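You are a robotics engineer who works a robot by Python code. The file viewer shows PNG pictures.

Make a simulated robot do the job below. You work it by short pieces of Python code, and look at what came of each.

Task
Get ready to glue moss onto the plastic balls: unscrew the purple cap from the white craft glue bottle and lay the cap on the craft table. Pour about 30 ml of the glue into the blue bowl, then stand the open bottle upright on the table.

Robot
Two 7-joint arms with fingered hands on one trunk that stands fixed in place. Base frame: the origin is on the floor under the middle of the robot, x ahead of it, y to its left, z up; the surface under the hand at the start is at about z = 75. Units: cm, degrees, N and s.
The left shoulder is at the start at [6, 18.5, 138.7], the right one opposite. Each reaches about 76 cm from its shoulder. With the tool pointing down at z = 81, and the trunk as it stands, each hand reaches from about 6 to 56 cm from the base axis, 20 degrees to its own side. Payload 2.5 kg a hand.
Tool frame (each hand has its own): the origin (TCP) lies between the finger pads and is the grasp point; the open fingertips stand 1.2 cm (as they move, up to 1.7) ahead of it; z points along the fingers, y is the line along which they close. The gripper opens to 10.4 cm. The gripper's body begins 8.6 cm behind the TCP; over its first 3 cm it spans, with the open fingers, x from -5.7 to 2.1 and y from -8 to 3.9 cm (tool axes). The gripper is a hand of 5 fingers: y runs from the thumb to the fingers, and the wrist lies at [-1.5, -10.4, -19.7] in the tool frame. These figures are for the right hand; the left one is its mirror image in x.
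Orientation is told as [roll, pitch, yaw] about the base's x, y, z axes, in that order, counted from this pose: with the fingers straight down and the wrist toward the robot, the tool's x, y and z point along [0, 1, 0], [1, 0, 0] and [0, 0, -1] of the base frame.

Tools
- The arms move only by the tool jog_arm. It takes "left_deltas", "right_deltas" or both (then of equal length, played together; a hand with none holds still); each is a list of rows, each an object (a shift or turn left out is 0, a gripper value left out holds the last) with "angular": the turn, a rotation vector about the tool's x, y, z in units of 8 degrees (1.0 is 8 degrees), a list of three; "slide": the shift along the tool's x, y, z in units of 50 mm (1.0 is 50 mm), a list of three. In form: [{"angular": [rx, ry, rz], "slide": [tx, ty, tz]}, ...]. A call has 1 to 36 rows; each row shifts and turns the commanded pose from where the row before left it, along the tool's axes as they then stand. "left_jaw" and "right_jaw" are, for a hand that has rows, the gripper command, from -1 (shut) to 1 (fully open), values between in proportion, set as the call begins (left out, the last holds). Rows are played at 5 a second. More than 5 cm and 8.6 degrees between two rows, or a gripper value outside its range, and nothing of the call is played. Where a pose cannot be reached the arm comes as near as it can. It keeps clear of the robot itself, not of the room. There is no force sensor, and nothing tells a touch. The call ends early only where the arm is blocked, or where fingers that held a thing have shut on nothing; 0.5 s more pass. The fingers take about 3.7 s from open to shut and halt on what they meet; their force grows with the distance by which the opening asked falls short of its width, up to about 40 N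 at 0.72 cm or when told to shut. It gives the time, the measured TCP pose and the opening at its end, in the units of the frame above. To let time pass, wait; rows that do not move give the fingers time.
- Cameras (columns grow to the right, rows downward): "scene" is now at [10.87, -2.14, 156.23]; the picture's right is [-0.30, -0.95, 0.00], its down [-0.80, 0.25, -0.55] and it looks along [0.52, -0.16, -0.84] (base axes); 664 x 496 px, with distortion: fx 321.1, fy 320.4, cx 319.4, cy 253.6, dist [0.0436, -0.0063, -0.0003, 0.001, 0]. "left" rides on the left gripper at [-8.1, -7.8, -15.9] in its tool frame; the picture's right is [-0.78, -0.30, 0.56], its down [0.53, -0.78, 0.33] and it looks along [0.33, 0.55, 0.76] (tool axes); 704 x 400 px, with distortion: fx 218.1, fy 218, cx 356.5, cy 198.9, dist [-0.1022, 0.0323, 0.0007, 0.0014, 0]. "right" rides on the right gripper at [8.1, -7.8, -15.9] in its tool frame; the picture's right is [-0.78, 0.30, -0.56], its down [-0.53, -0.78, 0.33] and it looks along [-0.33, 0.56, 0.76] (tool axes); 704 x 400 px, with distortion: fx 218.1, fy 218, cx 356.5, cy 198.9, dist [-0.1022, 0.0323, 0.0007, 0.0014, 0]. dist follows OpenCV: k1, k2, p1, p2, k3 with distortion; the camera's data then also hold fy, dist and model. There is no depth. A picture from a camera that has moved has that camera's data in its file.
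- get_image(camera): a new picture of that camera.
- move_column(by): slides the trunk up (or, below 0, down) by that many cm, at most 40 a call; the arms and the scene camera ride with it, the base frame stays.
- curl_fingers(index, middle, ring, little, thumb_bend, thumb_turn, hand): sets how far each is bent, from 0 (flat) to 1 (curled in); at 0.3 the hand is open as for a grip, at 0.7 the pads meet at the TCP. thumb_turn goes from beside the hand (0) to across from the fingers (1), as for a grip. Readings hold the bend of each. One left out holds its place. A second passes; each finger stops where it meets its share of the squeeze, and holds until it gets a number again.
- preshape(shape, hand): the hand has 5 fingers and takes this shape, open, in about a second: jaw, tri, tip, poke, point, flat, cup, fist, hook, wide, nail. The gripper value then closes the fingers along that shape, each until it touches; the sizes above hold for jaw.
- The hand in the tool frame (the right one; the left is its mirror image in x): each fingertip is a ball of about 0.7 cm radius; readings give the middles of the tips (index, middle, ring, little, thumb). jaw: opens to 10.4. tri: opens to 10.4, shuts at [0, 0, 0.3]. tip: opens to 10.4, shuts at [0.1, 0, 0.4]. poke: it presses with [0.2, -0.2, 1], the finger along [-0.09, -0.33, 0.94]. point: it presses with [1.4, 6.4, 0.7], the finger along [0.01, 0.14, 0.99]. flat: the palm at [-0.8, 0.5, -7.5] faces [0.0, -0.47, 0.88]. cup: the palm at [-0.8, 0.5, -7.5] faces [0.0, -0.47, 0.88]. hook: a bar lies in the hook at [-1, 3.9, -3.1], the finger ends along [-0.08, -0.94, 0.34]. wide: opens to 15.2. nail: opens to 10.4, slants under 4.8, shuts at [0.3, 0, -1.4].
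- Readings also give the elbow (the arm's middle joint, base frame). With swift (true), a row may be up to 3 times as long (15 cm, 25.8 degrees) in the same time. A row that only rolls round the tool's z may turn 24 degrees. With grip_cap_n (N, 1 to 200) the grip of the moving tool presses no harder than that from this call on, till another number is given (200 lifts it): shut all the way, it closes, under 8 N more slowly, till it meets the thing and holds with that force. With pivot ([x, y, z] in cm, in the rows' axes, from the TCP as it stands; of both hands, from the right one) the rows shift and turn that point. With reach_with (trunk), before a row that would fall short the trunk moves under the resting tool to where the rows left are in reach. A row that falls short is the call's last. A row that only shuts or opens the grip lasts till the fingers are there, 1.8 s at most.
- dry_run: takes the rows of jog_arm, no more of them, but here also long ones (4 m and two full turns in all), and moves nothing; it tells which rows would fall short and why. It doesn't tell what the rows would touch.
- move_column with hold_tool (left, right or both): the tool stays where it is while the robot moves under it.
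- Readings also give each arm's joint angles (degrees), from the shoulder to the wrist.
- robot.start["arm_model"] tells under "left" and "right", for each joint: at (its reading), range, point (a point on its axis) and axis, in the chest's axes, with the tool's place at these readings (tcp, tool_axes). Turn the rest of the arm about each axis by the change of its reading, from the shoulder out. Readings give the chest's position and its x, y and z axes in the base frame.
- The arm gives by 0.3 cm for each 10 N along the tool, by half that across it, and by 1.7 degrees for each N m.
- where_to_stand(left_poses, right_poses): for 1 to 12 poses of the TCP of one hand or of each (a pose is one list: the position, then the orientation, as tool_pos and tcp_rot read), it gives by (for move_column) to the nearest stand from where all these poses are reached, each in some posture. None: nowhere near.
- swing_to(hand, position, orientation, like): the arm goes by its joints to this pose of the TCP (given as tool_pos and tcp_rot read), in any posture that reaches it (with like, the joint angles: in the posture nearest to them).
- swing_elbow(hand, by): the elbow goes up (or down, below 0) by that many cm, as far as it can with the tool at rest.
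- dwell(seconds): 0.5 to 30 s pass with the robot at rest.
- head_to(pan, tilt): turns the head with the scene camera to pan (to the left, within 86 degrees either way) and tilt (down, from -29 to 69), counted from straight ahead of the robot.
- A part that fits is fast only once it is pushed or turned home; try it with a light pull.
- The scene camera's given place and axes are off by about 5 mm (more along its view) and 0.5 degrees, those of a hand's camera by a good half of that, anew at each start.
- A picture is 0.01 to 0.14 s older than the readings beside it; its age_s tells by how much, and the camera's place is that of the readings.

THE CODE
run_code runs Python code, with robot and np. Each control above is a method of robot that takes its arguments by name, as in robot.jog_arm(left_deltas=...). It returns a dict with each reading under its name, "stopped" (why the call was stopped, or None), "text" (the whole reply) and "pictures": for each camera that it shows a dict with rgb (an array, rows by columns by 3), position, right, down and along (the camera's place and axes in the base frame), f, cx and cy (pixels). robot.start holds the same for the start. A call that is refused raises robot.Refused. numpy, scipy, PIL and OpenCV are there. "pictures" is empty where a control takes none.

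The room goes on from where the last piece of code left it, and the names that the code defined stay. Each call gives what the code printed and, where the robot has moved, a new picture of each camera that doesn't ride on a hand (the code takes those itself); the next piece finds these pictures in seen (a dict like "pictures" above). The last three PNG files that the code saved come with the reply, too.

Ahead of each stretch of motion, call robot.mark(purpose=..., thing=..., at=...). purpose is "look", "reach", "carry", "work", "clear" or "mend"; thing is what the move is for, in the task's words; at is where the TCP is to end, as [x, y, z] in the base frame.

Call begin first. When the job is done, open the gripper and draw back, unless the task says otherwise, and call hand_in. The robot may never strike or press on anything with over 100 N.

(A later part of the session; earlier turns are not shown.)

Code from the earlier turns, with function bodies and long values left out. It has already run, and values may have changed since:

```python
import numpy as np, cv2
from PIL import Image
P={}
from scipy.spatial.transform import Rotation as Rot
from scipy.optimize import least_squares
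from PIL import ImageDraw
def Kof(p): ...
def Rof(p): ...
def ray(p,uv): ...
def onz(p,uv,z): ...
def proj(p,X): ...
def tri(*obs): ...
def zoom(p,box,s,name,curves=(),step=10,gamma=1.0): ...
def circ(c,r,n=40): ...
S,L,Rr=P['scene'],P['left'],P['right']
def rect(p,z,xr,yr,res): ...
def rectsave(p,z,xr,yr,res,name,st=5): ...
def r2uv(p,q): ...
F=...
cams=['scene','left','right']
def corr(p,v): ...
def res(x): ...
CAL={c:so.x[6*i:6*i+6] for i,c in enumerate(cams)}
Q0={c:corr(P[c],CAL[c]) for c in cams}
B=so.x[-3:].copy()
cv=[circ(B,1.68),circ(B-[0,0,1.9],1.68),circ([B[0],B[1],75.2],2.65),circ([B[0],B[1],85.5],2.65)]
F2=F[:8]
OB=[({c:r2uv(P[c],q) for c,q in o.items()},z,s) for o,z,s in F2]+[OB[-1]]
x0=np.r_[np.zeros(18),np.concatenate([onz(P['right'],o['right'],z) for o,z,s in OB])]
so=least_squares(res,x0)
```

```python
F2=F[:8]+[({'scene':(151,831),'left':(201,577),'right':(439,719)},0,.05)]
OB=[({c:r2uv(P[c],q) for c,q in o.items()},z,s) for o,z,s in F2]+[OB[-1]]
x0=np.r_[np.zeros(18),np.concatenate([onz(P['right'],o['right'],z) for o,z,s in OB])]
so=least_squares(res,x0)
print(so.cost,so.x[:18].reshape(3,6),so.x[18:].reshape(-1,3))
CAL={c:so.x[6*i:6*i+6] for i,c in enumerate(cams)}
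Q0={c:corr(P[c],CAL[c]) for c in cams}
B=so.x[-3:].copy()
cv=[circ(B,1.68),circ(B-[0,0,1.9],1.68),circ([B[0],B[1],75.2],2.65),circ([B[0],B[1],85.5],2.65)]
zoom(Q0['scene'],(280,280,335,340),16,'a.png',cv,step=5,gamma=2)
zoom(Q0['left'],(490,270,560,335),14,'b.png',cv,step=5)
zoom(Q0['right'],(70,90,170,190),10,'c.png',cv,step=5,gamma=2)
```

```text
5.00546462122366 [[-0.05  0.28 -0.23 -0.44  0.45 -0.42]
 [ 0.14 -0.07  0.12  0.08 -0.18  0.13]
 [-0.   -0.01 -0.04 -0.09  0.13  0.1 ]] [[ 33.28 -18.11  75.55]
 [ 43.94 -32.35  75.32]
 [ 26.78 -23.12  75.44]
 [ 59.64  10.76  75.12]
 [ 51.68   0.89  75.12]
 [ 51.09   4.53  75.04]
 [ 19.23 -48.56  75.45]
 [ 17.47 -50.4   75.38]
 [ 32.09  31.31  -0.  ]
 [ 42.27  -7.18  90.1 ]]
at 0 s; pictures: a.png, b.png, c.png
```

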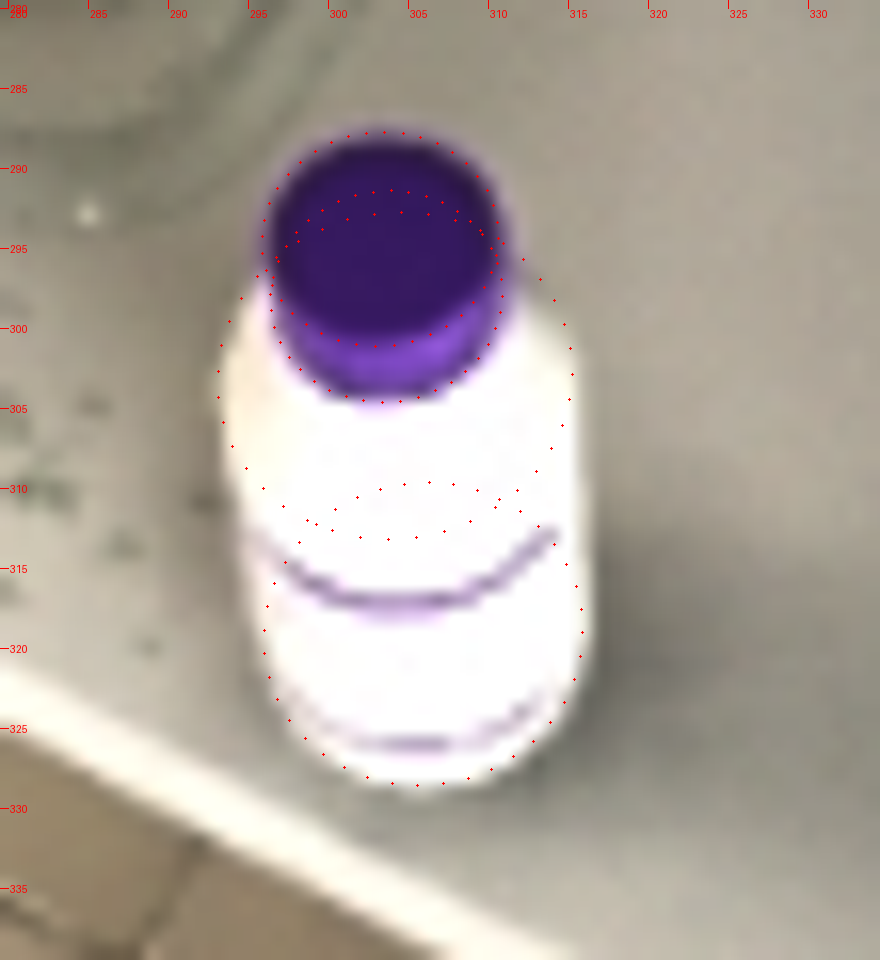

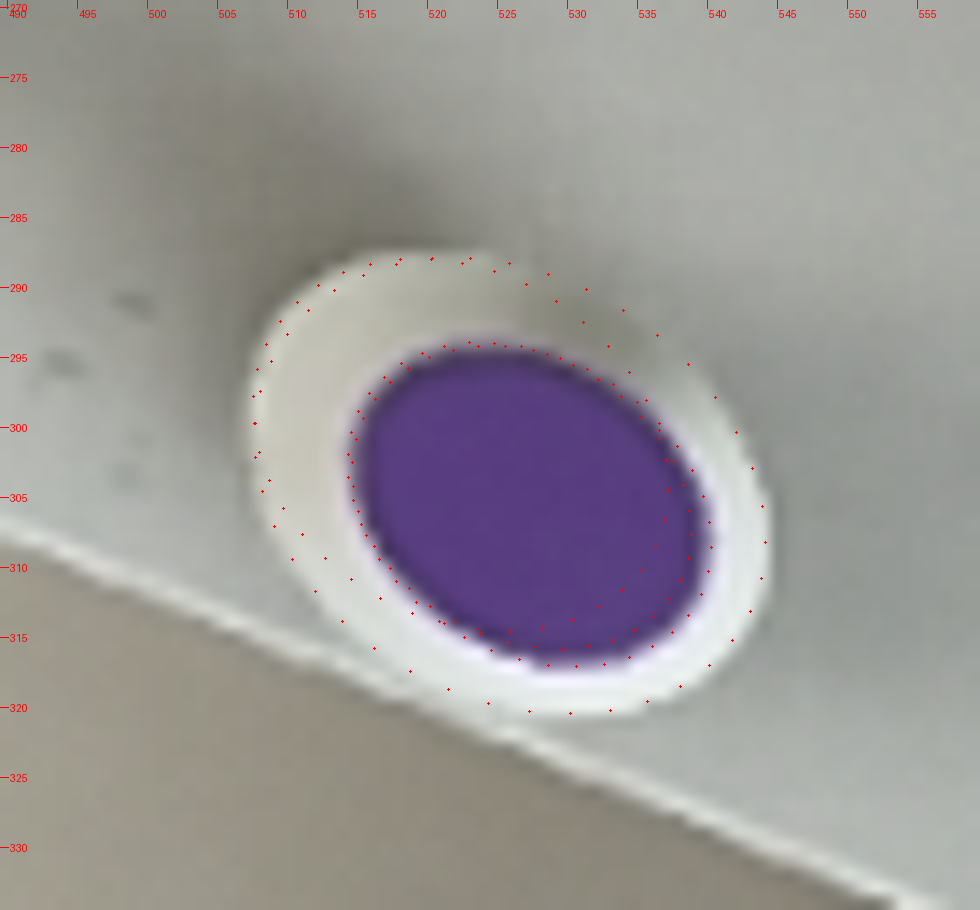

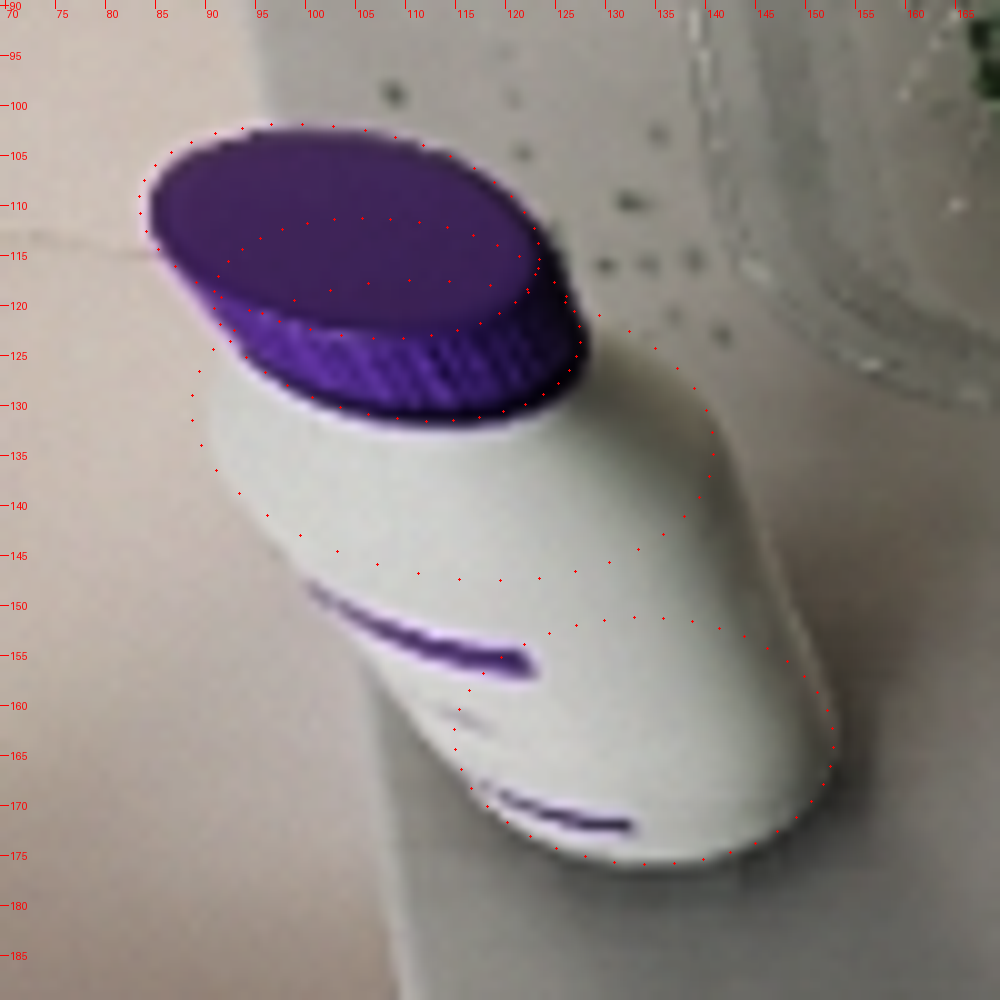

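```python
from scipy.ndimage import map_coordinates
def blue(p):
    a=p['rgb'].astype(float); return (a[...,2]-a[...,0])/(a[...,2]+a[...,0]+10)
def edges(p,c,r,sign,w=4,n=90,feat=blue,thr=0.1):
    # sign=+1: feature rises going outward
    C=circ(c,r,n); uv=proj(p,C); t=np.roll(uv,-1,0)-np.roll(uv,1,0); nn=np.c_[t[:,1],-t[:,0]]; nn/=np.linalg.norm(nn,axis=1)[:,None]
    nn*=np.sign(((uv-uv.mean(0))*nn).sum(1))[:,None]
    f=feat(p); s=np.arange(-w,w+.01,.1); out=[]
    for a,b in zip(uv,nn):
        q=a+s[:,None]*b; v=sign*map_coordinates(f,[q[:,1],q[:,0]],order=1)
        g=np.zeros_like(v); g[8:-8]=v[16:]-v[:-16]; k=np.argmax(g)
        if g[k]<thr or k<10 or k>len(s)-11: continue
        lo,hi=max(k-10,0),min(k+11,len(s)); ww=np.clip(g[lo:hi]-.5*g[k],0,None)
        out.append(a+b*(ww*s[lo:hi]).sum()/ww.sum())
    return np.array(out)
def rays(p,uv):
    n=cv2.undistortPointsIter(np.array(uv,float)[:,None],Kof(p),np.array(p['dist'],float),None,None,(3,100,1e-9))[:,0]
    d=np.c_[n,np.ones(len(n))]@Rof(p); return np.array(p['position']),d/np.linalg.norm(d,axis=1)[:,None]
def fitcirc(ps,c,r,sign,its=(4,2.5,2.5),**k):
    x=np.r_[c,r]
    for w in its:
        E=[rays(p,edges(p,x[:3],x[3],sign,w,**k)) for p in ps]
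        def rs(x): return np.concatenate([np.linalg.norm((o+d*((x[2]-o[2])/d[:,2:]))[:,:2]-x[:2],axis=1)-x[3] for o,d in E])
        s=least_squares(rs,x,loss='cauchy',f_scale=.05); x=s.x
    return x,np.median(abs(s.fun)),[len(d) for o,d in E]
ps=[Q0[c] for c in cams]
c1=tri((ps[0],(361,241)),(ps[1],(574,181.5)),(ps[2],(278,160)))[0]; c2=tri((ps[0],(360.5,246.5)),(ps[1],(569.5,185.5)),(ps[2],(276,164.5)))[0]
rim=fitcirc(ps,c1,6.6,-1);liq=fitcirc(ps,c2,5.1,1);print(rim,liq)
rim=rim[0];liq0=liq[0]
cv=[circ(rim[:3],rim[3]),circ(liq0[:3],liq0[3])]
zoom(ps[0],(330,215,395,272),14,'a.png',cv,step=5)
zoom(ps[1],(520,140,635,225),9,'b.png',cv,step=5)
zoom(ps[2],(240,125,320,195),12,'c.png',cv,step=5)
print('vase top',tri((ps[0],r2uv(P['scene'],(1083,608))),(ps[2],r2uv(P['right'],(1024,636)))))
print('mossball',tri((ps[0],r2uv(P['scene'],(862,814))),(ps[2],r2uv(P['right'],(822,836)))))
print('ball',tri((ps[0],(418,212)),(ps[2],(352,189.5))))
print('moss',tri((ps[0],r2uv(P['scene'],(435,275))),(ps[1],r2uv(P['left'],(416,285))),(ps[2],r2uv(P['right'],(400,272)))))
```

```text
(array([ 58.99, -29.  ,  79.42,   6.7 ]), np.float64(0.0609064313091805), [70, 88, 87]) (array([ 58.95, -28.9 ,  76.77,   5.19]), np.float64(0.049693447507236144), [66, 90, 73])
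vase top (array([ 33.84, -43.59,  85.26]), [0.08, 0.08])
mossball (array([ 22.05, -32.41,  79.62]), [0.01, 0.01])
ball (array([ 63.17, -48.98,  80.54]), [0.02, 0.02])
moss (array([59.5 , -4.32, 77.05]), [0.1, 0.09, 0.07])
at 0 s; pictures: a.png, b.png, c.png
```

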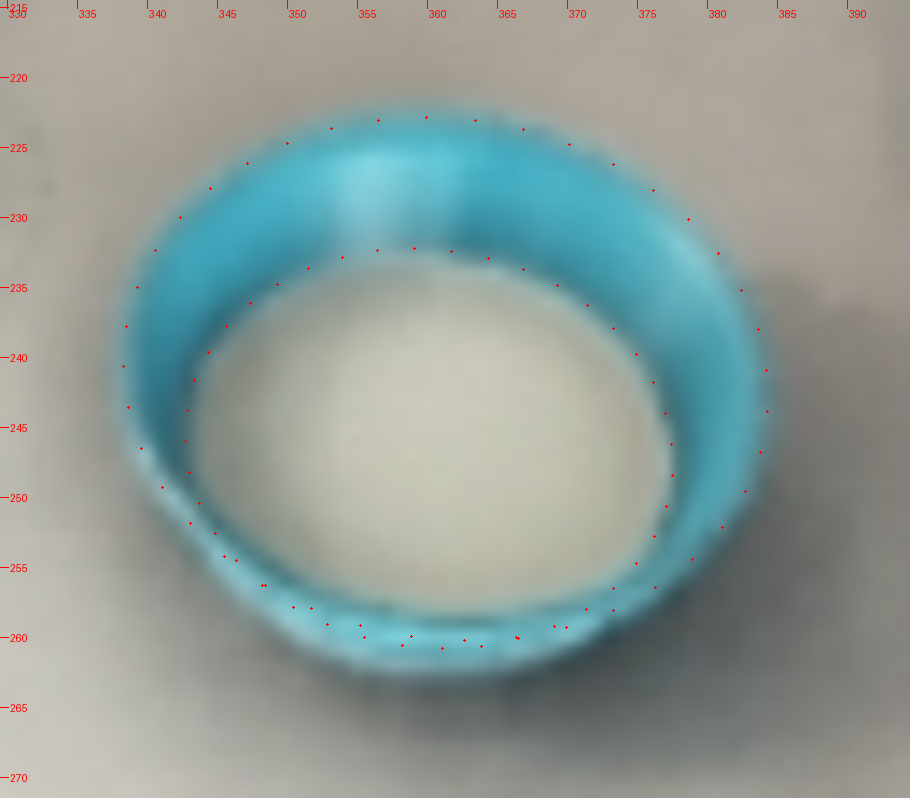

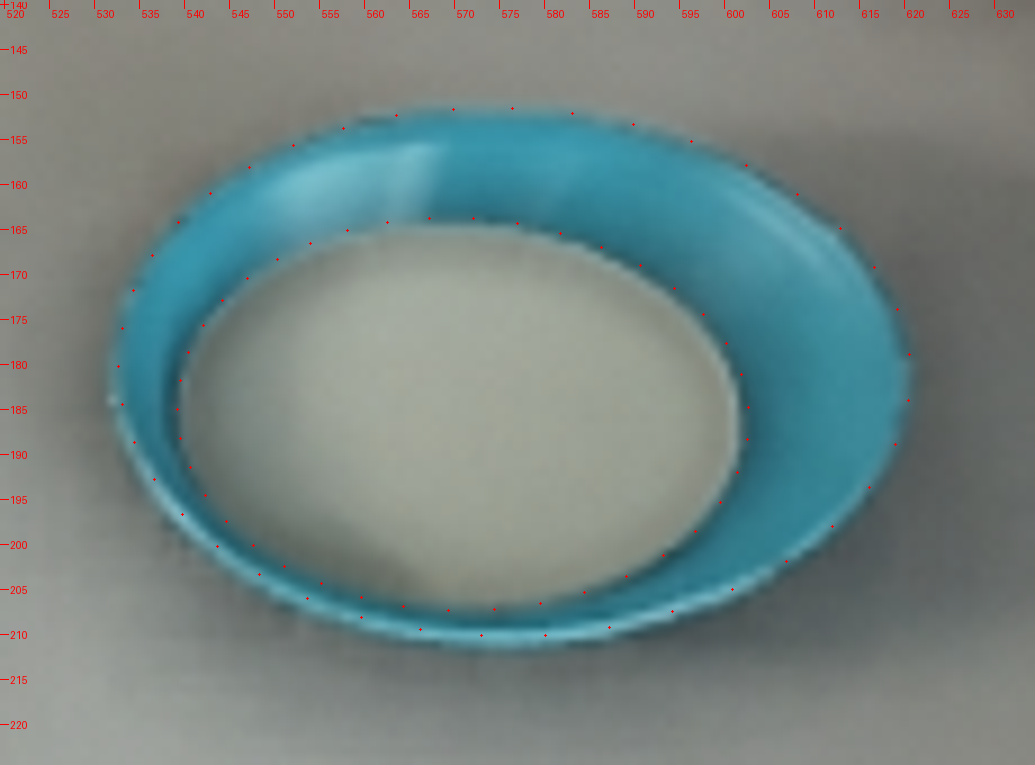

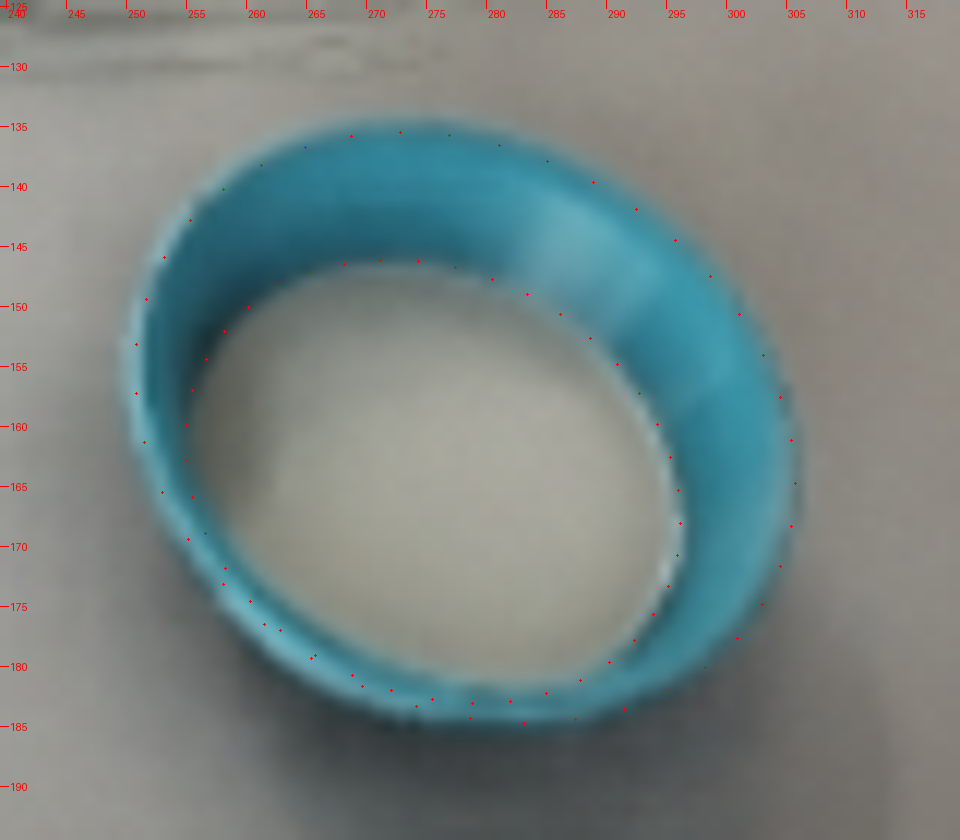

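```python
AM=robot.start['arm_model']
R0=np.array([[0,1,0],[1,0,0],[0,0,-1.]]).T
def rpy2R(r): return Rot.from_euler('xyz',r,degrees=True).as_matrix()@R0
def R2rpy(R): return Rot.from_matrix(R@R0.T).as_euler('xyz',degrees=True)
def rv(ax,deg): ax=np.array(ax,float); return Rot.from_rotvec(ax/np.linalg.norm(ax)*np.radians(deg)).as_matrix()
def rod(a,t):
    K=np.array([[0,-a[2],a[1]],[a[2],0,-a[0]],[-a[1],a[0],0]]); return np.eye(3)+np.sin(t)*K+(1-np.cos(t))*K@K
def fk(h,q,cz=138.69):
    m=AM[h]; R=np.eye(3); t=np.array([0,0,cz]); pts=[];axs=[]
    for i in range(7):
        a=np.array(m['axis'][i]); a=a/np.linalg.norm(a); p=np.array(m['point'][i])
        pts.append(R@p+t); axs.append(R@a)
        Ri=rod(a,np.radians(q[i]-m['at'][i])); t=t+R@(p-Ri@p); R=R@Ri
    return R@np.array(m['tcp'])+t,R@np.array(m['tool_axes']).T,np.array(pts),np.array(axs)
def ik(h,p,R,q0,cz,n=80,cen=0.05):
    rg=np.array(AM[h]['range']); q=np.array(q0,float); mid=rg.mean(1); hw=(rg[:,1]-rg[:,0])/2
    for k in range(n):
        pp,RR,pts,axs=fk(h,q,cz)
        e=np.r_[(p-pp)/30,Rot.from_matrix(R@RR.T).as_rotvec()]
        J=np.r_[np.cross(axs,pp-pts).T/30,axs.T]
        Ji=J.T@np.linalg.inv(J@J.T+1e-3*np.eye(6))
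        u=(q-mid)/hw
        dq=Ji@e+((np.eye(7)-Ji@J)@(-cen*4*u**5) if k<n-8 else 0)
        dq*=min(1,.3/(abs(dq).max()+1e-9)); q=np.clip(q+np.degrees(dq),rg[:,0]+2,rg[:,1]-2)
    return q,np.linalg.norm(e[:3])*30,np.degrees(np.linalg.norm(e[3:])),pts[3]
def sideL(az,pitch=0):
    z=np.array([np.cos(np.radians(az)),np.sin(np.radians(az)),0]); x=np.array([0,0,-1.]); y=np.cross(z,x)
    return rv(y,pitch)@np.c_[x,y,z]
qL=robot.start['left_joint angles'];qR=robot.start['right_joint angles']
BX=np.array([42.3,-7.2])
for cz in (138.7,128,120,112):
    print('cz',cz)
    for az in (-30,-50,-70,-90,-110):
        q,e,er,el=ik('left',np.r_[BX,83],sideL(az),[20,20,0,80,0,0,0],cz);print(' L',az,q.round(),round(e,1),round(er,1),el.round())
    for rng in ([0,-30,-60,-90],[30,60,90,120,150,180,210]):
        q=qR
        for yaw in rng:
            q,e,er,el=ik('right',np.r_[BX,89.7],rpy2R([0,0,yaw]),q,cz);print(' R',yaw,q.round(),round(e,1),round(er,1),el.round())
```

```text
cz 138.7
 L -30 [  2. -20. -13.  23.  20.  64.  58.] 9.1 6.3 [ 13.   8. 114.]
 L -50 [  7.  -9. -39.  22.  26.  59.  71.] 7.7 5.8 [ 14.  11. 114.]
 L -70 [ 15.   1. -68.  25.  40.  51.  81.] 6.4 5.6 [ 15.  14. 114.]
 L -90 [ 27.   5. -93.  21.  38.  59. 100.] 9.2 4.1 [ 18.  15. 115.]
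 L -110 [  36.    6. -112.   21.   37.   65.  112.] 12.0 3.8 [ 20.  16. 116.]
 R 0 [ 13.  20. -49.  90.  -6. -60.  55.] 0.0 0.0 [ 13. -26. 114.]
 R -30 [ 13.   7. -45.  83. -22. -77.  78.] 0.0 0.0 [ 13. -21. 113.]
 R -60 [ 18.  -5. -41.  68. -28. -92. 101.] 0.0 0.0 [ 16. -15. 114.]
 R -90 [  30.  -13.  -37.   46.  -20. -100.  127.] 0.0 0.0 [ 21. -11. 117.]
 R 30 [-64. 145.  25. 110. -13. -43. 136.] 28.6 31.2 [ 27. -33. 147.]
 R 60 [-64. 145.  27. 100. -46. -18. 138.] 27.5 28.7 [ 27. -33. 147.]
 R 90 [-64. 145.  28.  88.  30.  19.  39.] 28.1 29.8 [ 27. -33. 147.]
 R 120 [-64. 145.  28.  77.   5.  39.  43.] 29.7 33.9 [ 27. -33. 147.]
 R 150 [-64. 145.  32.  70. -14.  53.  35.] 31.4 38.6 [ 27. -33. 147.]
 R 180 [-64. 145.  35.  70. -32.  61.  26.] 32.3 42.8 [ 27. -33. 147.]
 R 210 [-64. 145.  39.  75. -52.  65.  18.] 32.4 46.0 [ 27. -33. 147.]
cz 128
 L -30 [ 15. -21. -39.   5.  52.  77.  58.] 1.9 1.3 [ 11.   8. 103.]
 L -50 [  9.  -6. -57.  32.  55.  58.  60.] 0.0 0.0 [ 11.  14. 102.]
 L -70 [ 16.   4. -67.  36.  43.  50.  78.] 0.0 0.0 [ 14.  19. 102.]
 L -90 [ 28.  -0. -78.  12.  24.  62. 107.] 0.3 0.3 [ 19.  15. 105.]
 L -110 [ 25.  -2. -12.  21. 113. -70. -47.] 4.0 1.1 [ 22.  16. 107.]
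 R 0 [-64. 145.  36. 120.  25. -59. 134.] 17.6 22.6 [ 27. -33. 137.]
 R -30 [-64. 145.  43. 118.  46. -75. 153.] 20.8 30.0 [ 27. -33. 137.]
 R -60 [-64. 145.  47. 110.  69. -80. 170.] 22.5 35.6 [ 27. -33. 137.]
 R -90 [-64. 145.  49.  98.  89. -80. 170.] 22.7 28.2 [ 27. -33. 137.]
 R 30 [-64. 145.  31. 114.   8. -34. 117.] 14.1 16.5 [ 27. -33. 136.]
 R 60 [-64. 145.  32. 104.   1.  -6.  95.] 13.7 15.0 [ 27. -33. 136.]
 R 90 [-64. 145.  30.  91.   5.  23.  70.] 15.0 17.6 [ 27. -33. 136.]
 R 120 [-64. 145.  34.  79.  -8.  47.  59.] 18.4 23.2 [ 27. -33. 136.]
 R 150 [-64. 145.  38.  72. -20.  64.  45.] 21.4 29.4 [ 27. -33. 137.]
 R 180 [-64. 145.  42.  71. -34.  74.  31.] 23.1 34.5 [ 27. -33. 137.]
 R 210 [-64. 145.  45.  76. -51.  78.  20.] 23.6 37.9 [ 27. -33. 137.]
cz 120
 L -30 [  3.  -7. -59.  60.  79.  69.  25.] 0.0 0.0 [ 8. 14. 93.]
 L -50 [ -2.   4. -50.  73.  65.  42.  34.] 0.0 0.0 [ 6. 19. 93.]
 L -70 [  8.  18. -58.  75.  55.  30.  57.] 0.0 0.0 [11. 25. 94.]
 L -90 [ 29.  24. -81.  65.  41.  36.  90.] 0.0 0.0 [19. 28. 98.]
 L -110 [ 21.  -1. -10.  41. 106. -68. -30.] 0.0 0.0 [17. 18. 95.]
 R 0 [-64. 145.  45. 123.  40. -60. 119.] 8.4 12.0 [ 27. -33. 129.]
 R -30 [-64. 145.  51. 120.  57. -79. 141.] 13.1 20.9 [ 27. -33. 129.]
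 R -60 [-64. 145.  55. 110.  76. -87. 160.] 16.0 28.1 [ 27. -33. 129.]
 R -90 [-64. 145.  55.  98.  95. -89. 170.] 17.1 27.5 [ 27. -33. 129.]
 R 30 [-64. 145.  37. 119.  32. -33.  94.] 3.6 4.7 [ 27. -33. 129.]
 R 60 [-62. 145.  26. 109.  35.   0.  71.] 2.9 7.9 [ 27. -33. 129.]
 R 90 [-64. 145.  36.  94. -14.  29.  92.] 5.8 7.6 [ 27. -33. 129.]
 R 120 [-64. 145.  40.  81. -16.  54.  71.] 11.0 15.3 [ 27. -33. 129.]
 R 150 [-64. 145.  44.  72. -24.  73.  53.] 15.1 22.8 [ 27. -33. 129.]
 R 180 [-64. 145.  48.  71. -36.  84.  36.] 17.5 28.8 [ 27. -33. 129.]
 R 210 [-64. 145.  52.  76. -50.  89.  21.] 18.3 32.5 [ 27. -33. 129.]
cz 112
 L -30 [ -1.  -2. -58.  85.  86.  66.   4.] 0.0 0.0 [ 7. 16. 85.]
 L -50 [-11.   3. -42.  96.  78.  29.   8.] 0.0 0.0 [ 2. 18. 85.]
 L -70 [ -4.  15. -39.  98.  67.   8.  32.] 0.0 0.0 [ 6. 24. 86.]
 L -90 [ -1.   7. -20.  90. 102. -33.  -6.] 0.0 0.0 [ 7. 21. 85.]
 L -110 [ 14.   7. -17.  72. 104. -59.  -8.] 0.0 0.0 [14. 21. 86.]
 R 0 [-64. 145.  57. 126.  56. -66. 104.] 1.3 2.5 [ 27. -33. 121.]
 R -30 [-64. 145.  63. 120.  67. -86. 129.] 7.5 13.3 [ 27. -33. 121.]
 R -60 [-64. 145.  65. 110.  83. -97. 152.] 11.5 21.9 [ 27. -33. 121.]
 R -90 [ -64.  145.   64.   97.  100. -101.  170.] 13.6 26.9 [ 27. -33. 121.]
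 R 30 [-56. 142.  44. 124.  58. -35.  73.] 0.0 0.0 [ 25. -34. 123.]
 R 60 [-58. 139.  43. 113. 108. -23.  -5.] 0.0 0.0 [ 25. -35. 122.]
 R 90 [-64. 142.  50.  98. 145. -41. -65.] 1.0 1.4 [ 26. -34. 121.]
 R 120 [-64. 145.  51.  82. 155. -64. -97.] 5.6 8.1 [ 27. -33. 121.]
 R 150 [ -64.  145.   54.   72.  152.  -83. -119.] 10.7 17.3 [ 27. -33. 121.]
 R 180 [ -64.  145.   57.   70.  142.  -95. -138.] 13.7 24.0 [ 27. -33. 121.]
 R 210 [ -64.  145.   61.   74.  129. -101. -156.] 14.9 28.0 [ 27. -33. 121.]
at 0 s; pictures: none, as the robot has not moved
```

```python
def pourpose(lip,az,th,dd=-53,hm=6.9,rm=1.3,dz=-0.8):
    R=sideL(az); d=np.array([np.cos(np.radians(az+dd)),np.sin(np.radians(az+dd)),0])
    lt=np.array([-hm,0,dz])+R.T@d*rm
    R2=rv(np.cross([0,0,1],d),th)@R
    return np.array(lip)-R2@lt,R2
for cz in (120,116,112):
    print('cz',cz)
    for az in (-55,-70,-85):
        q=[8,18,-58,75,55,30,57]
        for th,zl in ((0,94),(45,89),(75,85),(100,84)):
            p,R=pourpose([58.5,-27.3,zl],az,th)
            q,e,er,el=ik('left',p,R,q,cz);print(' L',az,th,p,q.round(),round(e,1),round(er,1),el.round())
    for rng in ([0,-30,-60,-90],[30,60,90,120,150,180,210]):
        q=[30,45,-50,110,0,-60,55]
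        for yaw in rng:
            q,e,er,el=ik('right',np.r_[BX,89.7],rpy2R([0,0,yaw]),q,cz);print(' R',yaw,q.round(),round(e,1),round(er,1),el.round())
```

```text
cz 120
 L -55 0 [ 59.36 -26.72  87.1 ] [ 42. -17. -60.  21.  81.  40.  39.] 18.0 14.5 [ 24.   7. 104.]
 L -55 45 [ 60.79 -22.31  84.7 ] [ 44. -16. -66.  21.  86.  39.  -0.] 12.9 9.9 [ 25.   7. 104.]
 L -55 75 [ 61.23 -20.96  84.  ] [ 45. -16. -66.  21.  87.  39. -31.] 13.0 9.8 [ 25.   7. 104.]
 L -55 100 [ 61.16 -21.17  86.  ] [ 45. -21. -63.  21.  89.  38. -61.] 16.1 12.3 [ 25.   7. 105.]
 L -70 0 [ 59.48 -26.96  87.1 ] [ 51. -15. -81.  21.  82.  32.  62.] 12.7 9.3 [ 25.   7. 105.]
 L -70 45 [ 62.01 -23.07  84.7 ] [ 54. -14. -87.  21.  83.  31.  25.] 9.3 5.8 [ 26.   7. 106.]
 L -70 75 [ 62.78 -21.88  84.  ] [ 55. -14. -87.  21.  83.  31.  -4.] 8.9 5.5 [ 26.   7. 106.]
 L -70 100 [ 62.66 -22.07  86.  ] [ 54. -15. -83.  21.  84.  29. -34.] 9.9 6.9 [ 26.   7. 106.]
 L -85 0 [ 59.54 -27.23  87.1 ] [  56.  -21. -109.    7.   69.   32.  105.] 7.7 3.6 [ 27.  10. 106.]
 L -85 45 [ 62.98 -24.12  84.7 ] [  61.  -21. -118.    4.   71.   36.   71.] 11.2 4.3 [ 29.  10. 108.]
 L -85 75 [ 64.04 -23.17  84.  ] [  61.  -21. -119.    4.   71.   36.   42.] 10.8 4.2 [ 29.  10. 108.]
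 L -85 100 [ 63.87 -23.32  86.  ] [  62.  -21. -117.    4.   71.   34.   16.] 8.6 3.8 [ 29.  10. 108.]
 R 0 [ 52.  38. -73. 121.  25. -89.  74.] 0.0 0.0 [ 24. -33. 107.]
 R -30 [  77.   27. -100.  114.   41.  -99.  119.] 0.0 0.0 [ 30. -29. 114.]
 R -60 [  88.   14. -110.  100.   65. -102.  149.] 0.0 0.0 [ 33. -23. 118.]
 R -90 [  92.    5. -116.   83.   87. -101.  167.] 0.0 0.0 [ 33. -19. 120.]
 R 30 [ 47.  45. -64. 119.  40. -67.  38.] 0.0 0.0 [ 21. -36. 107.]
 R 60 [ 52.  48. -65. 109.  69. -57.  -6.] 0.0 0.0 [ 22. -37. 109.]
 R 90 [ 56.  41. -63.  93.  92. -68. -49.] 0.0 0.0 [ 24. -35. 109.]
 R 120 [ 65.  32. -71.  76. 105. -83. -82.] 0.0 0.0 [ 28. -31. 110.]
 R 150 [  74.   20.  -83.   60.  111.  -97. -110.] 0.0 0.0 [ 31. -26. 113.]
 R 180 [  79.   10.  -94.   51.  110. -106. -137.] 0.0 0.0 [ 32. -21. 115.]
 R 210 [  83.    4. -103.   53.  105. -110. -160.] 0.0 0.0 [ 33. -18. 116.]
cz 116
 L -55 0 [ 59.36 -26.72  87.1 ] [ 43. -21. -58.  21.  86.  39.  35.] 19.4 15.7 [ 25.   7. 100.]
 L -55 45 [ 60.79 -22.31  84.7 ] [ 45. -21. -63.  20.  87.  37.  -3.] 13.9 10.6 [ 25.   7. 101.]
 L -55 75 [ 61.23 -20.96  84.  ] [ 48. -21. -66.   9.  86.  38. -25.] 14.2 11.0 [ 25.   7. 101.]
 L -55 100 [ 61.16 -21.17  86.  ] [ 48. -21. -67.  19.  97.  38. -63.] 12.8 10.2 [ 25.   7. 101.]
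 L -70 0 [ 59.48 -26.96  87.1 ] [ 52. -17. -78.  21.  84.  29.  60.] 12.8 9.9 [ 26.   7. 102.]
 L -70 45 [ 62.01 -23.07  84.7 ] [ 55. -15. -84.  21.  83.  28.  23.] 8.1 5.8 [ 26.   7. 102.]
 L -70 75 [ 62.78 -21.88  84.  ] [ 55. -15. -83.  21.  83.  28.  -6.] 7.9 5.6 [ 26.   7. 103.]
 L -70 100 [ 62.66 -22.07  86.  ] [ 55. -21. -80.  14.  79.  26. -29.] 9.2 4.6 [ 27.   7. 103.]
 L -85 0 [ 59.54 -27.23  87.1 ] [  62.  -15. -105.   21.   76.   29.   95.] 9.0 6.0 [ 27.   7. 103.]
 L -85 45 [ 62.98 -24.12  84.7 ] [  66.  -14. -111.   21.   77.   30.   58.] 8.4 3.9 [ 27.   7. 104.]
 L -85 75 [ 64.04 -23.17  84.  ] [  67.  -14. -111.   21.   77.   30.   29.] 8.1 3.8 [ 28.   7. 104.]
 L -85 100 [ 63.87 -23.32  86.  ] [  67.  -14. -109.   21.   76.   28.    3.] 6.9 4.1 [ 28.   7. 104.]
 R 0 [ 69.  40. -82. 124.  36. -89.  82.] 0.0 0.0 [ 27. -34. 108.]
 R -30 [  91.   26. -105.  117.   53.  -97.  123.] 0.0 0.0 [ 31. -29. 116.]
 R -60 [  99.   13. -113.  103.   75.  -99.  149.] 0.0 0.0 [ 33. -23. 119.]
 R -90 [ 102.    4. -120.   86.   97.  -99.  166.] 0.0 0.0 [ 33. -19. 121.]
 R 30 [ 57.  47. -67. 122.  46. -71.  41.] 0.0 0.0 [ 23. -37. 106.]
 R 60 [ 60.  49. -67. 112.  74. -60.  -3.] 0.0 0.0 [ 23. -38. 107.]
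 R 90 [ 62.  43. -64.  96.  96. -70. -45.] 0.0 0.0 [ 25. -35. 107.]
 R 120 [ 70.  33. -72.  79. 108. -85. -78.] 0.0 0.0 [ 28. -32. 109.]
 R 150 [  79.   22.  -84.   64.  115.  -99. -107.] 0.0 0.0 [ 31. -27. 111.]
 R 180 [  84.   12.  -95.   55.  115. -108. -134.] 0.0 0.0 [ 33. -22. 113.]
 R 210 [  88.    6. -104.   57.  110. -112. -158.] 0.0 0.0 [ 33. -19. 115.]
cz 112
 L -55 0 [ 59.36 -26.72  87.1 ] [ 55. -21. -63.   4.  79.  41.  57.] 19.7 12.7 [27.  7. 98.]
 L -55 45 [ 60.79 -22.31  84.7 ] [ 60. -21. -79.   4.  62.  44.  56.] 11.9 23.3 [ 27.   7. 100.]
 L -55 75 [ 61.23 -20.96  84.  ] [ 52. -21. -95.   4.  34. 110. 114.] 29.9 121.9 [25.  7. 97.]
 L -55 100 [ 61.16 -21.17  86.  ] [ 58. -21. -97.   4.  18. 113. 102.] 30.8 130.2 [27.  7. 99.]
 L -70 0 [ 59.48 -26.96  87.1 ] [ 53. -21. -75.  11.  77.  27.  66.] 11.7 9.5 [26.  7. 98.]
 L -70 45 [ 62.01 -23.07  84.7 ] [ 56. -21. -81.  13.  77.  26.  30.] 7.3 3.5 [27.  7. 99.]
 L -70 75 [ 62.78 -21.88  84.  ] [ 57. -21. -78.   8.  69.  26.   6.] 4.8 3.7 [27.  7. 99.]
 L -70 100 [ 62.66 -22.07  86.  ] [ 63. -21. -83.   4.  42.  39.  20.] 6.2 16.2 [ 28.   7. 101.]
 L -85 0 [ 59.54 -27.23  87.1 ] [  64.  -16. -104.   21.   76.   26.   96.] 8.4 6.3 [ 27.   7. 100.]
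 L -85 45 [ 62.98 -24.12  84.7 ] [  68.  -14. -110.   21.   76.   28.   61.] 6.3 3.4 [ 28.   7. 101.]
 L -85 75 [ 64.04 -23.17  84.  ] [  69.  -14. -110.   21.   75.   27.   32.] 6.0 3.3 [ 28.   7. 101.]
 L -85 100 [ 63.87 -23.32  86.  ] [  69.  -16. -107.   21.   73.   25.    6.] 6.0 4.1 [ 28.   7. 101.]
 R 0 [ 83.  40. -89. 126.  47. -87.  86.] 0.0 0.0 [ 28. -34. 110.]
 R -30 [ 101.   25. -107.  118.   62.  -95.  124.] 0.0 0.0 [ 31. -28. 116.]
 R -60 [ 108.   12. -115.  104.   83.  -97.  148.] 0.0 0.0 [ 32. -23. 120.]
 R -90 [ 111.    4. -122.   87.  104.  -98.  164.] 0.0 0.0 [ 32. -19. 121.]
 R 30 [ 67.  48. -70. 124.  54. -73.  43.] 0.0 0.0 [ 24. -37. 105.]
 R 60 [ 68.  50. -68. 113.  79. -62.  -1.] 0.0 0.0 [ 24. -38. 106.]
 R 90 [ 68.  44. -65.  98. 100. -73. -42.] 0.0 0.0 [ 26. -36. 105.]
 R 120 [ 75.  34. -72.  81. 112. -87. -75.] 0.0 0.0 [ 29. -32. 107.]
 R 150 [  84.   23.  -85.   65.  119. -101. -104.] 0.0 0.0 [ 32. -27. 109.]
 R 180 [  90.   12.  -96.   57.  120. -111. -132.] 0.0 0.0 [ 33. -22. 112.]
 R 210 [  95.    6. -107.   59.  117. -113. -157.] 0.2 0.6 [ 33. -19. 114.]
at 0 s; pictures: none, as the robot has not moved
```

```python
def sideR(az,pitch=0):
    z=np.array([np.cos(np.radians(az)),np.sin(np.radians(az)),0]); x=np.array([0,0,1.]); y=np.cross(z,x)
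    return rv(y,pitch)@np.c_[x,y,z]
def pourpose(lip,az,th,dd=53,hm=6.9,rm=1.3,dz=-0.8):
    R=sideR(az); d=np.array([np.cos(np.radians(az+dd)),np.sin(np.radians(az+dd)),0])
    lt=np.array([hm,0,dz])+R.T@d*rm
    R2=rv(np.cross([0,0,1],d),th)@R
    return np.array(lip)-R2@lt,R2
for cz in (124,120,116):
    print('cz',cz)
    for az in (35,45,55,65):
        q,e,er,el=ik('right',np.r_[BX,82.7],sideR(az),[10,20,-50,80,60,30,40],cz);print(' G',az,q.round(),round(e,1),round(er,1),el.round())
    for az in (5,20):
        q=[8,18,-58,75,55,30,57]
        for th,zl in ((0,94),(45,89),(75,85),(105,84)):
            p,R=pourpose([58.3,-30,zl],az,th)
            q,e,er,el=ik('right',p,R,q,cz);print(' P',az,th,p,q.round(),round(e,1),round(er,1),el.round())
    for rng in ([0,30,60,90],[-30,-60,-90,-120,-150,-180,-210]):
        q=qL
        for yaw in rng:
            q,e,er,el=ik('left',np.r_[BX,89.7],rpy2R([0,0,yaw]),q,cz);print(' L',yaw,q.round(),round(e,1),round(er,1),el.round())
```

```text
cz 124
 G 35 [ -5.  14. -46.  69.  68.  54.  44.] 0.0 0.0 [  5. -24.  97.]
 G 45 [ -3.  21. -49.  71.  63.  48.  53.] 0.0 0.0 [  6. -27.  98.]
 G 55 [  2.  27. -54.  69.  58.  46.  64.] 0.0 0.0 [  8. -29.  99.]
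 G 65 [  9.  32. -62.  66.  50.  46.  77.] 0.0 0.0 [ 11. -31. 101.]
 P 5 0 [ 58.41 -31.03  87.1 ] [ 17.  12. -17.  48.  77.  45.  41.] 0.0 0.0 [ 16. -24.  99.]
 P 5 45 [ 55.95 -34.97  84.7 ] [ 10.  16. -11.  57.  75.  39.  -4.] 0.0 0.0 [ 13. -26.  99.]
 P 5 75 [ 55.2  -36.17  84.  ] [  9.  15.  -8.  60.  75.  37. -37.] 0.0 0.0 [ 12. -25.  98.]
 P 5 105 [ 55.42 -35.81  86.58] [  8.  12.  -4.  70.  82.  34. -81.] 0.0 0.0 [ 12. -24.  98.]
 P 20 0 [ 58.67 -30.97  87.1 ] [ 17.  23. -26.  49.  69.  36.  60.] 0.0 0.0 [ 15. -28. 100.]
 P 20 45 [ 57.32 -35.41  84.7 ] [ 14.  27. -21.  50.  61.  33.  23.] 0.0 0.0 [ 14. -30. 101.]
 P 20 75 [ 56.9  -36.76  84.  ] [ 12.  26. -15.  53.  57.  30.  -8.] 0.0 0.0 [ 13. -30. 100.]
 P 20 105 [ 57.02 -36.36  86.58] [  8.  19.  -2.  67.  57.  19. -50.] 0.0 0.0 [ 11. -27.  99.]
 L 0 [ 46.   6. -75.  96.  10. -93.  75.] 0.0 0.0 [ 26.  19. 106.]
 L 30 [  57.   -4.  -85.   83.   22. -107.  109.] 0.0 0.0 [ 29.  15. 110.]
 L 60 [  70.  -16.  -99.   62.   51. -107.  140.] 0.0 0.0 [ 30.   9. 115.]
 L 90 [  68.  -21.  -93.   33.   56. -111.  152.] 6.0 6.5 [ 29.   7. 115.]
 L -30 [ 46.  15. -71. 101.  23. -74.  46.] 0.0 0.0 [ 26.  24. 106.]
 L -60 [ 52.  20. -73.  95.  50. -58.   9.] 0.0 0.0 [ 27.  26. 108.]
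 L -90 [ 56.  16. -71.  80.  78. -61. -38.] 0.0 0.0 [ 28.  24. 110.]
 L -120 [ 62.   5. -72.  57.  95. -77. -77.] 0.0 0.0 [ 30.  19. 112.]
 L -150 [  70.  -16.  -73.   17.   95.  -96. -119.] 0.0 0.0 [ 30.   9. 116.]
 L -180 [  71.  -15.  -79.   21.   92. -106. -138.] 6.0 6.6 [ 29.   7. 117.]
 L -210 [  73.  -17.  -88.   21.   86. -112. -161.] 11.0 13.2 [ 29.   7. 117.]
cz 120
 G 35 [ -9.  17. -43.  84.  73.  50.  33.] 0.0 0.0 [  3. -25.  94.]
 G 45 [ -7.  24. -44.  85.  69.  43.  43.] 0.0 0.0 [  4. -28.  95.]
 G 55 [ -2.  32. -49.  84.  63.  39.  55.] 0.0 0.0 [  6. -31.  96.]
 G 65 [  6.  38. -58.  81.  56.  39.  70.] 0.0 0.0 [  9. -34.  98.]
 P 5 0 [ 58.41 -31.03  87.1 ] [ 12.  12. -10.  64.  84.  39.  25.] 0.0 0.0 [ 13. -24.  94.]
 P 5 45 [ 55.95 -34.97  84.7 ] [  6.  15.  -4.  71.  84.  33. -19.] 0.0 0.0 [ 11. -25.  94.]
 P 5 75 [ 55.2  -36.17  84.  ] [  5.  14.  -1.  74.  85.  31. -53.] 0.0 0.0 [ 10. -25.  94.]
 P 5 105 [ 55.42 -35.81  86.58] [  6.  12.  -2.  81.  97.  32. -98.] 0.0 0.0 [ 11. -24.  94.]
 P 20 0 [ 58.67 -30.97  87.1 ] [ 11.  23. -15.  64.  75.  27.  44.] 0.0 0.0 [ 13. -28.  96.]
 P 20 45 [ 57.32 -35.41  84.7 ] [ 8. 26. -9. 65. 65. 23. 10.] 0.0 0.0 [ 11. -30.  96.]
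 P 20 75 [ 56.9  -36.76  84.  ] [  6.  23.  -2.  68.  59.  18. -19.] 0.0 0.0 [ 11. -29.  95.]
 P 20 105 [ 57.02 -36.36  86.58] [  6.  11.  12.  78.  50.   5. -56.] 0.0 0.0 [ 11. -24.  94.]
 L 0 [ 62.   8. -84. 101.  26. -95.  86.] 0.0 0.0 [ 30.  20. 107.]
 L 30 [  81.   -5. -103.   87.   51.  -99.  125.] 0.0 0.0 [ 32.  14. 115.]
 L 60 [  83.  -16. -106.   67.   67. -105.  144.] 0.0 0.0 [ 31.   9. 116.]
 L 90 [  78.  -21. -100.   40.   72. -113.  156.] 3.8 4.5 [ 30.   7. 115.]
 L -30 [ 56.  17. -75. 105.  30. -77.  51.] 0.0 0.0 [ 28.  24. 106.]
 L -60 [ 59.  22. -75.  99.  54. -60.  13.] 0.0 0.0 [ 28.  27. 107.]
 L -90 [ 61.  18. -71.  84.  81. -63. -33.] 0.0 0.0 [ 29.  25. 108.]
 L -120 [ 67.   8. -72.  62.  98. -78. -72.] 0.0 0.0 [ 31.  20. 110.]
 L -150 [  73.   -9.  -77.   32.  103.  -97. -109.] 0.0 0.0 [ 31.  12. 113.]
 L -180 [  77.  -21.  -81.    4.   95. -110. -146.] 3.1 3.6 [ 31.   9. 114.]
 L -210 [  78.  -21.  -92.    4.   89. -113. -170.] 5.7 7.9 [ 30.   8. 115.]
cz 116
 G 35 [-13.  19. -40.  96.  80.  46.  23.] 0.0 0.0 [  2. -26.  90.]
 G 45 [-12.  26. -39.  97.  76.  37.  32.] 0.0 0.0 [  2. -29.  91.]
 G 55 [ -7.  34. -43.  96.  70.  33.  45.] 0.0 0.0 [  5. -33.  93.]
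 G 65 [  2.  42. -52.  93.  62.  32.  62.] 0.0 0.0 [  8. -35.  95.]
 P 5 0 [ 58.41 -31.03  87.1 ] [ 9. 10. -5. 76. 93. 35. 10.] 0.0 0.0 [ 12. -23.  90.]
 P 5 45 [ 55.95 -34.97  84.7 ] [  4.  13.   0.  82.  96.  30. -37.] 0.0 0.0 [ 10. -25.  90.]
 P 5 75 [ 55.2  -36.17  84.  ] [  3.  14.   1.  84. 100.  30. -71.] 0.0 0.0 [  9. -25.  90.]
 P 5 105 [ 55.42 -35.81  86.58] [   6.   21.   -9.   90.  115.   41. -109.] 0.0 0.0 [ 11. -28.  91.]
 P 20 0 [ 58.67 -30.97  87.1 ] [ 7. 18. -3. 76. 84. 17. 25.] 0.0 0.0 [ 11. -27.  91.]
 P 20 45 [ 57.32 -35.41  84.7 ] [ 4. 20.  4. 77. 73. 11. -8.] 0.0 0.0 [ 10. -28.  91.]
 P 20 75 [ 56.9  -36.76  84.  ] [  5.  15.  11.  79.  62.   4. -33.] 0.0 0.0 [ 10. -26.  90.]
 P 20 105 [ 57.02 -36.36  86.58] [  8.   4.  20.  87.  32.  -7. -46.] 0.0 0.0 [ 11. -21.  90.]
 L 0 [ 79.   8. -94. 103.  42. -92.  96.] 0.0 0.0 [ 33.  20. 111.]
 L 30 [  92.   -5. -105.   90.   62.  -97.  127.] 0.0 0.0 [ 33.  14. 116.]
 L 60 [  93.  -16. -108.   70.   79. -104.  145.] 0.0 0.0 [ 31.   9. 117.]
 L 90 [  87.  -21. -105.   45.   85. -113.  158.] 2.8 3.6 [ 30.   7. 114.]
 L -30 [ 67.  18. -80. 107.  39. -78.  57.] 0.0 0.0 [ 30.  25. 106.]
 L -60 [ 67.  23. -77. 101.  60. -62.  17.] 0.0 0.0 [ 30.  27. 107.]
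 L -90 [ 67.  19. -72.  87.  85. -66. -30.] 0.0 0.0 [ 30.  25. 106.]
 L -120 [ 71.   9. -73.  66. 101. -80. -68.] 0.0 0.0 [ 32.  21. 108.]
 L -150 [  78.   -7.  -79.   38.  108.  -98. -104.] 0.0 0.0 [ 32.  13. 111.]
 L -180 [  82.  -21.  -83.    5.   99. -113. -144.] 1.3 1.3 [ 31.   8. 112.]
 L -210 [  83.  -21.  -95.    5.   96. -113. -170.] 3.0 7.5 [ 30.   7. 113.]
at 0 s; pictures: none, as the robot has not moved
```

```python
ST={'r':robot.start}
def upd(r,show=True):
    ST['r']=r
    if show:
        print('t',r['t'],'stopped',r['stopped'],'chest',r['chest position'])
        for h in ('left','right'): print(h,r[h+'_tool_pos'],r[h+'_tcp_rot'],'w',r[h+'_gripper_width'],'q',r[h+'_joint angles'],'el',r[h+'_elbow'])
    return r
def pose(h): r=ST['r']; return np.array(r[h+'_tool_pos'],float),rpy2R(r[h+'_tcp_rot'])
def ease(n,a=0.25):
    t=np.linspace(0,1,2001); v=np.minimum(1,np.minimum(t,1-t)/a); s=np.cumsum(v); s/=s[-1]
    return np.interp(np.arange(1,n+1)/n,t,s)
def line(A,Bp,n,via=None,a=0.25):
    w=Rot.from_matrix(Bp[1]@A[1].T).as_rotvec(); out=[]
    for s in ease(n,a):
        p=A[0]+(Bp[0]-A[0])*s if via is None else (1-s)**2*A[0]+2*s*(1-s)*np.array(via)+s*s*Bp[0]
        out.append((p,Rot.from_rotvec(w*s).as_matrix()@A[1]))
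    return out
def rows(A,path):
    out=[];p,R=A
    for p2,R2 in path:
        out.append({'slide':(R.T@(p2-p)/5).tolist(),'angular':(np.degrees(Rot.from_matrix(R.T@R2).as_rotvec())/8).tolist()}); p,R=p2,R2
    return out
def mx(rw): return max(np.linalg.norm(r['slide'])*5 for r in rw),max(np.linalg.norm(r['angular'])*8 for r in rw)
def pic(c): return corr(robot.get_image(camera=c)['pictures'][c],CAL[c])
def full(p,name,curves=(),s=2): h,w=p['rgb'].shape[:2]; zoom(p,(0,0,w,h),s,name,curves,step=50)
RG=sideR(48,-8); print(RG,R2rpy(RG))
pG=np.r_[BX,83.0]+RG[:,2]*0.4
pPre=pG-RG[:,2]*9
q,e,er,el=ik('right',pPre+[0,0,18],RG,[-7,24,-44,85,69,43,43],138.69);print(pPre,q,e,er,el)
qPre=q
for s in np.linspace(0,1,9):
    p,R,pts,_=fk('right',np.array(qR)*(1-s)+q*s);print(p,pts[3],pts[5])
print(robot.where_to_stand(right_poses=[list(pG)+list(R2rpy(RG))],left_poses=[[42.3,-7.2,89.7,0,0,y] for y in (-130,-40,50)]))
```

```text
[[ 0.09  0.74  0.66]
 [ 0.1  -0.67  0.74]
 [ 0.99  0.   -0.14]] [ 82.   0. -42.]
[ 36.6  -13.53  84.2 ] [-16.83  45.11 -45.85 101.55  80.56  44.37  36.57] 2.2748467065386707e-14 3.972705683819261e-14 [  1.53 -36.62 119.08]
[ 35.9  -39.24 110.49] [  8.94 -42.78 150.31] [ 25.42 -40.7  130.2 ]
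[ 34.86 -34.35 107.11] [  8.62 -44.37 146.22] [ 24.73 -40.44 126.1 ]
[ 34.28 -29.4  105.01] [  8.08 -45.3  141.96] [ 23.83 -39.54 121.98]
[ 34.18 -24.83 103.98] [  7.34 -45.52 137.64] [ 22.72 -37.99 117.97]
[ 34.5  -20.97 103.68] [  6.41 -45.04 133.37] [ 21.45 -35.8  114.18]
[ 35.11 -17.98 103.71] [  5.32 -43.88 129.27] [ 20.06 -32.97 110.73]
[ 35.81 -15.87 103.68] [  4.12 -42.05 125.46] [ 18.58 -29.55 107.72]
[ 36.39 -14.48 103.24] [  2.83 -39.61 122.03] [ 17.09 -25.6  105.27]
[ 36.6  -13.53 102.2 ] [  1.53 -36.62 119.08] [ 15.63 -21.21 103.46]
{'stopped': None, 'text': 'by: -30.0', 'by': -30.0, 'pictures': {}}
at 0 s; pictures: scene
```

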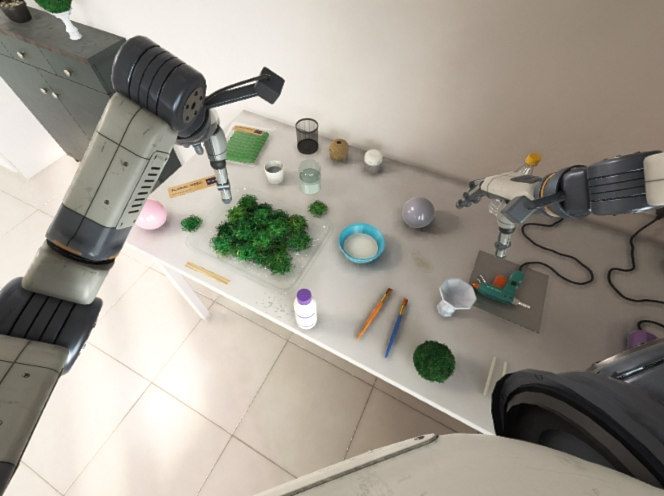

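```python
def P6(p,R): return [float(v) for v in list(p)+list(R2rpy(R))]
print('grasp',robot.where_to_stand(right_poses=[P6(pG,RG),P6(pPre,RG)])['by'])
print('pour',robot.where_to_stand(right_poses=[P6(*pourpose([58.3,-30,zl],10,th)) for th,zl in ((0,94),(45,89),(75,85),(105,84))])['by'])
for y in (-150,-140,-130,-120,-110,-90,-40,0,20,30,40,50,60):
    print(y,robot.where_to_stand(left_poses=[[42.3,-7.2,89.7,0,0,y]])['by'],robot.where_to_stand(right_poses=[P6(pG,RG)],left_poses=[[42.3,-7.2,89.7,0,0,y]])['by'])
A=pose('left')
for dz in (18,22,26):
    T=[(np.r_[BX,96+dz],rpy2R([0,0,-130]))]+[(np.r_[BX,89.7+dz],rpy2R([0,0,y])) for y in range(-130,71,10)]
    print(dz,robot.dry_run(left_deltas=rows(A,T))['text'])
```

```text
grasp -20.0
pour -30.0
-150 None None
-140 -30.0 -30.0
-130 -30.0 -30.0
-120 -30.0 -30.0
-110 -30.0 -30.0
-90 -20.0 -20.0
-40 -10.0 -20.0
0 -10.0 -20.0
20 -10.0 -20.0
30 -20.0 -20.0
40 -20.0 -20.0
50 -30.0 -30.0
60 -30.0 -30.0
18 every row is in reach
left fingertips at the last pose, as now bent (base frame): [[44.9, -2.0, 107.4], [43.3, -1.3, 107.3], [41.7, -0.7, 107.7], [40.2, -0.4, 109.6], [40.3, -12.8, 107.5]]
22 every row is in reach
left fingertips at the last pose, as now bent (base frame): [[44.9, -2.0, 111.4], [43.3, -1.3, 111.3], [41.7, -0.7, 111.7], [40.2, -0.4, 113.6], [40.3, -12.8, 111.5]]
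26 every row is in reach
left fingertips at the last pose, as now bent (base frame): [[44.9, -2.0, 115.4], [43.3, -1.3, 115.3], [41.8, -0.7, 115.7], [40.2, -0.4, 117.6], [40.3, -12.8, 115.5]]
at 0 s; pictures: scene
```

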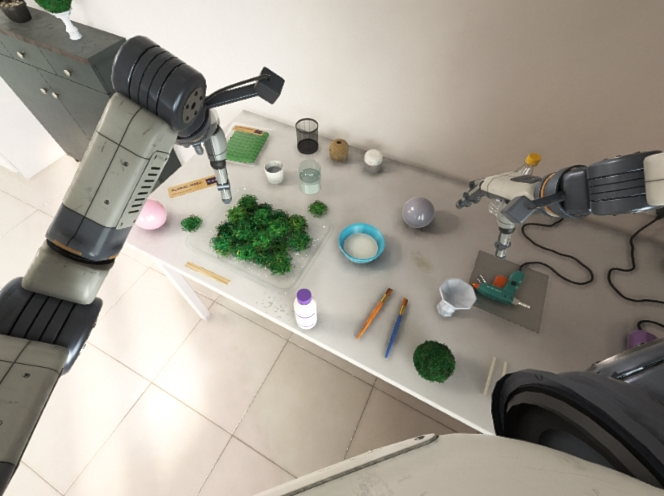

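```python
pPre=pG-RG[:,2]*9+[0,0,1.5]
q,e,er,el=ik('right',pPre+[0,0,20],RG,qPre,138.69);print(q)
robot.mark(purpose='reach',thing='white craft glue bottle',at=pG.tolist())
r=upd(robot.swing_to(hand='right',position=(pPre+[0,0,20]).tolist(),orientation=R2rpy(RG).tolist(),like=q.tolist()))
if r['stopped'] is None and np.linalg.norm(pose('right')[0]-pPre-[0,0,20])<1.5 and r['right_elbow'][2]>108:
    r=upd(robot.move_column(by=-20))
Q1={c:pic(c) for c in cams}
cv=[circ([*BX,90.05],1.68),circ([*BX,88.1],1.68),circ([*BX,75.2],2.7),circ([*BX,85],2.7)]
full(Q1['left'],'b.png',cv);full(Q1['right'],'c.png',cv)
```

```text
[-15.19  51.87 -49.24 111.15  90.53  47.53  28.78]
t 2.9 stopped None chest [-0.03, -0.09, 138.71]
left [53.06, 2.05, 119.99] [0.0, 0.0, 0.0] w 10.36 q [57.7, 8.3, -43.3, 92.2, 20.4, -101.6, 44.3] el [29.55, 21.07, 125.58]
right [36.63, -13.49, 105.7] [82.0, 0.1, -41.8] w 10.4 q [-16.3, 51.3, -47.6, 111.0, 89.7, 46.2, 29.2] el [2.18, -38.7, 121.14]
t 5.9 stopped None chest [0.01, 0.01, 118.81]
left [53.12, 1.97, 100.05] [0.0, 0.0, 0.0] w 10.36 q [57.6, 8.2, -43.1, 92.3, 20.2, -101.6, 44.2] el [29.61, 21.03, 105.57]
right [36.67, -13.58, 85.79] [82.0, 0.2, -42.0] w 10.4 q [-16.4, 51.0, -47.6, 111.0, 89.8, 46.4, 28.9] el [2.12, -38.48, 101.0]
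at 6 s; pictures: scene, b.png, c.png
```

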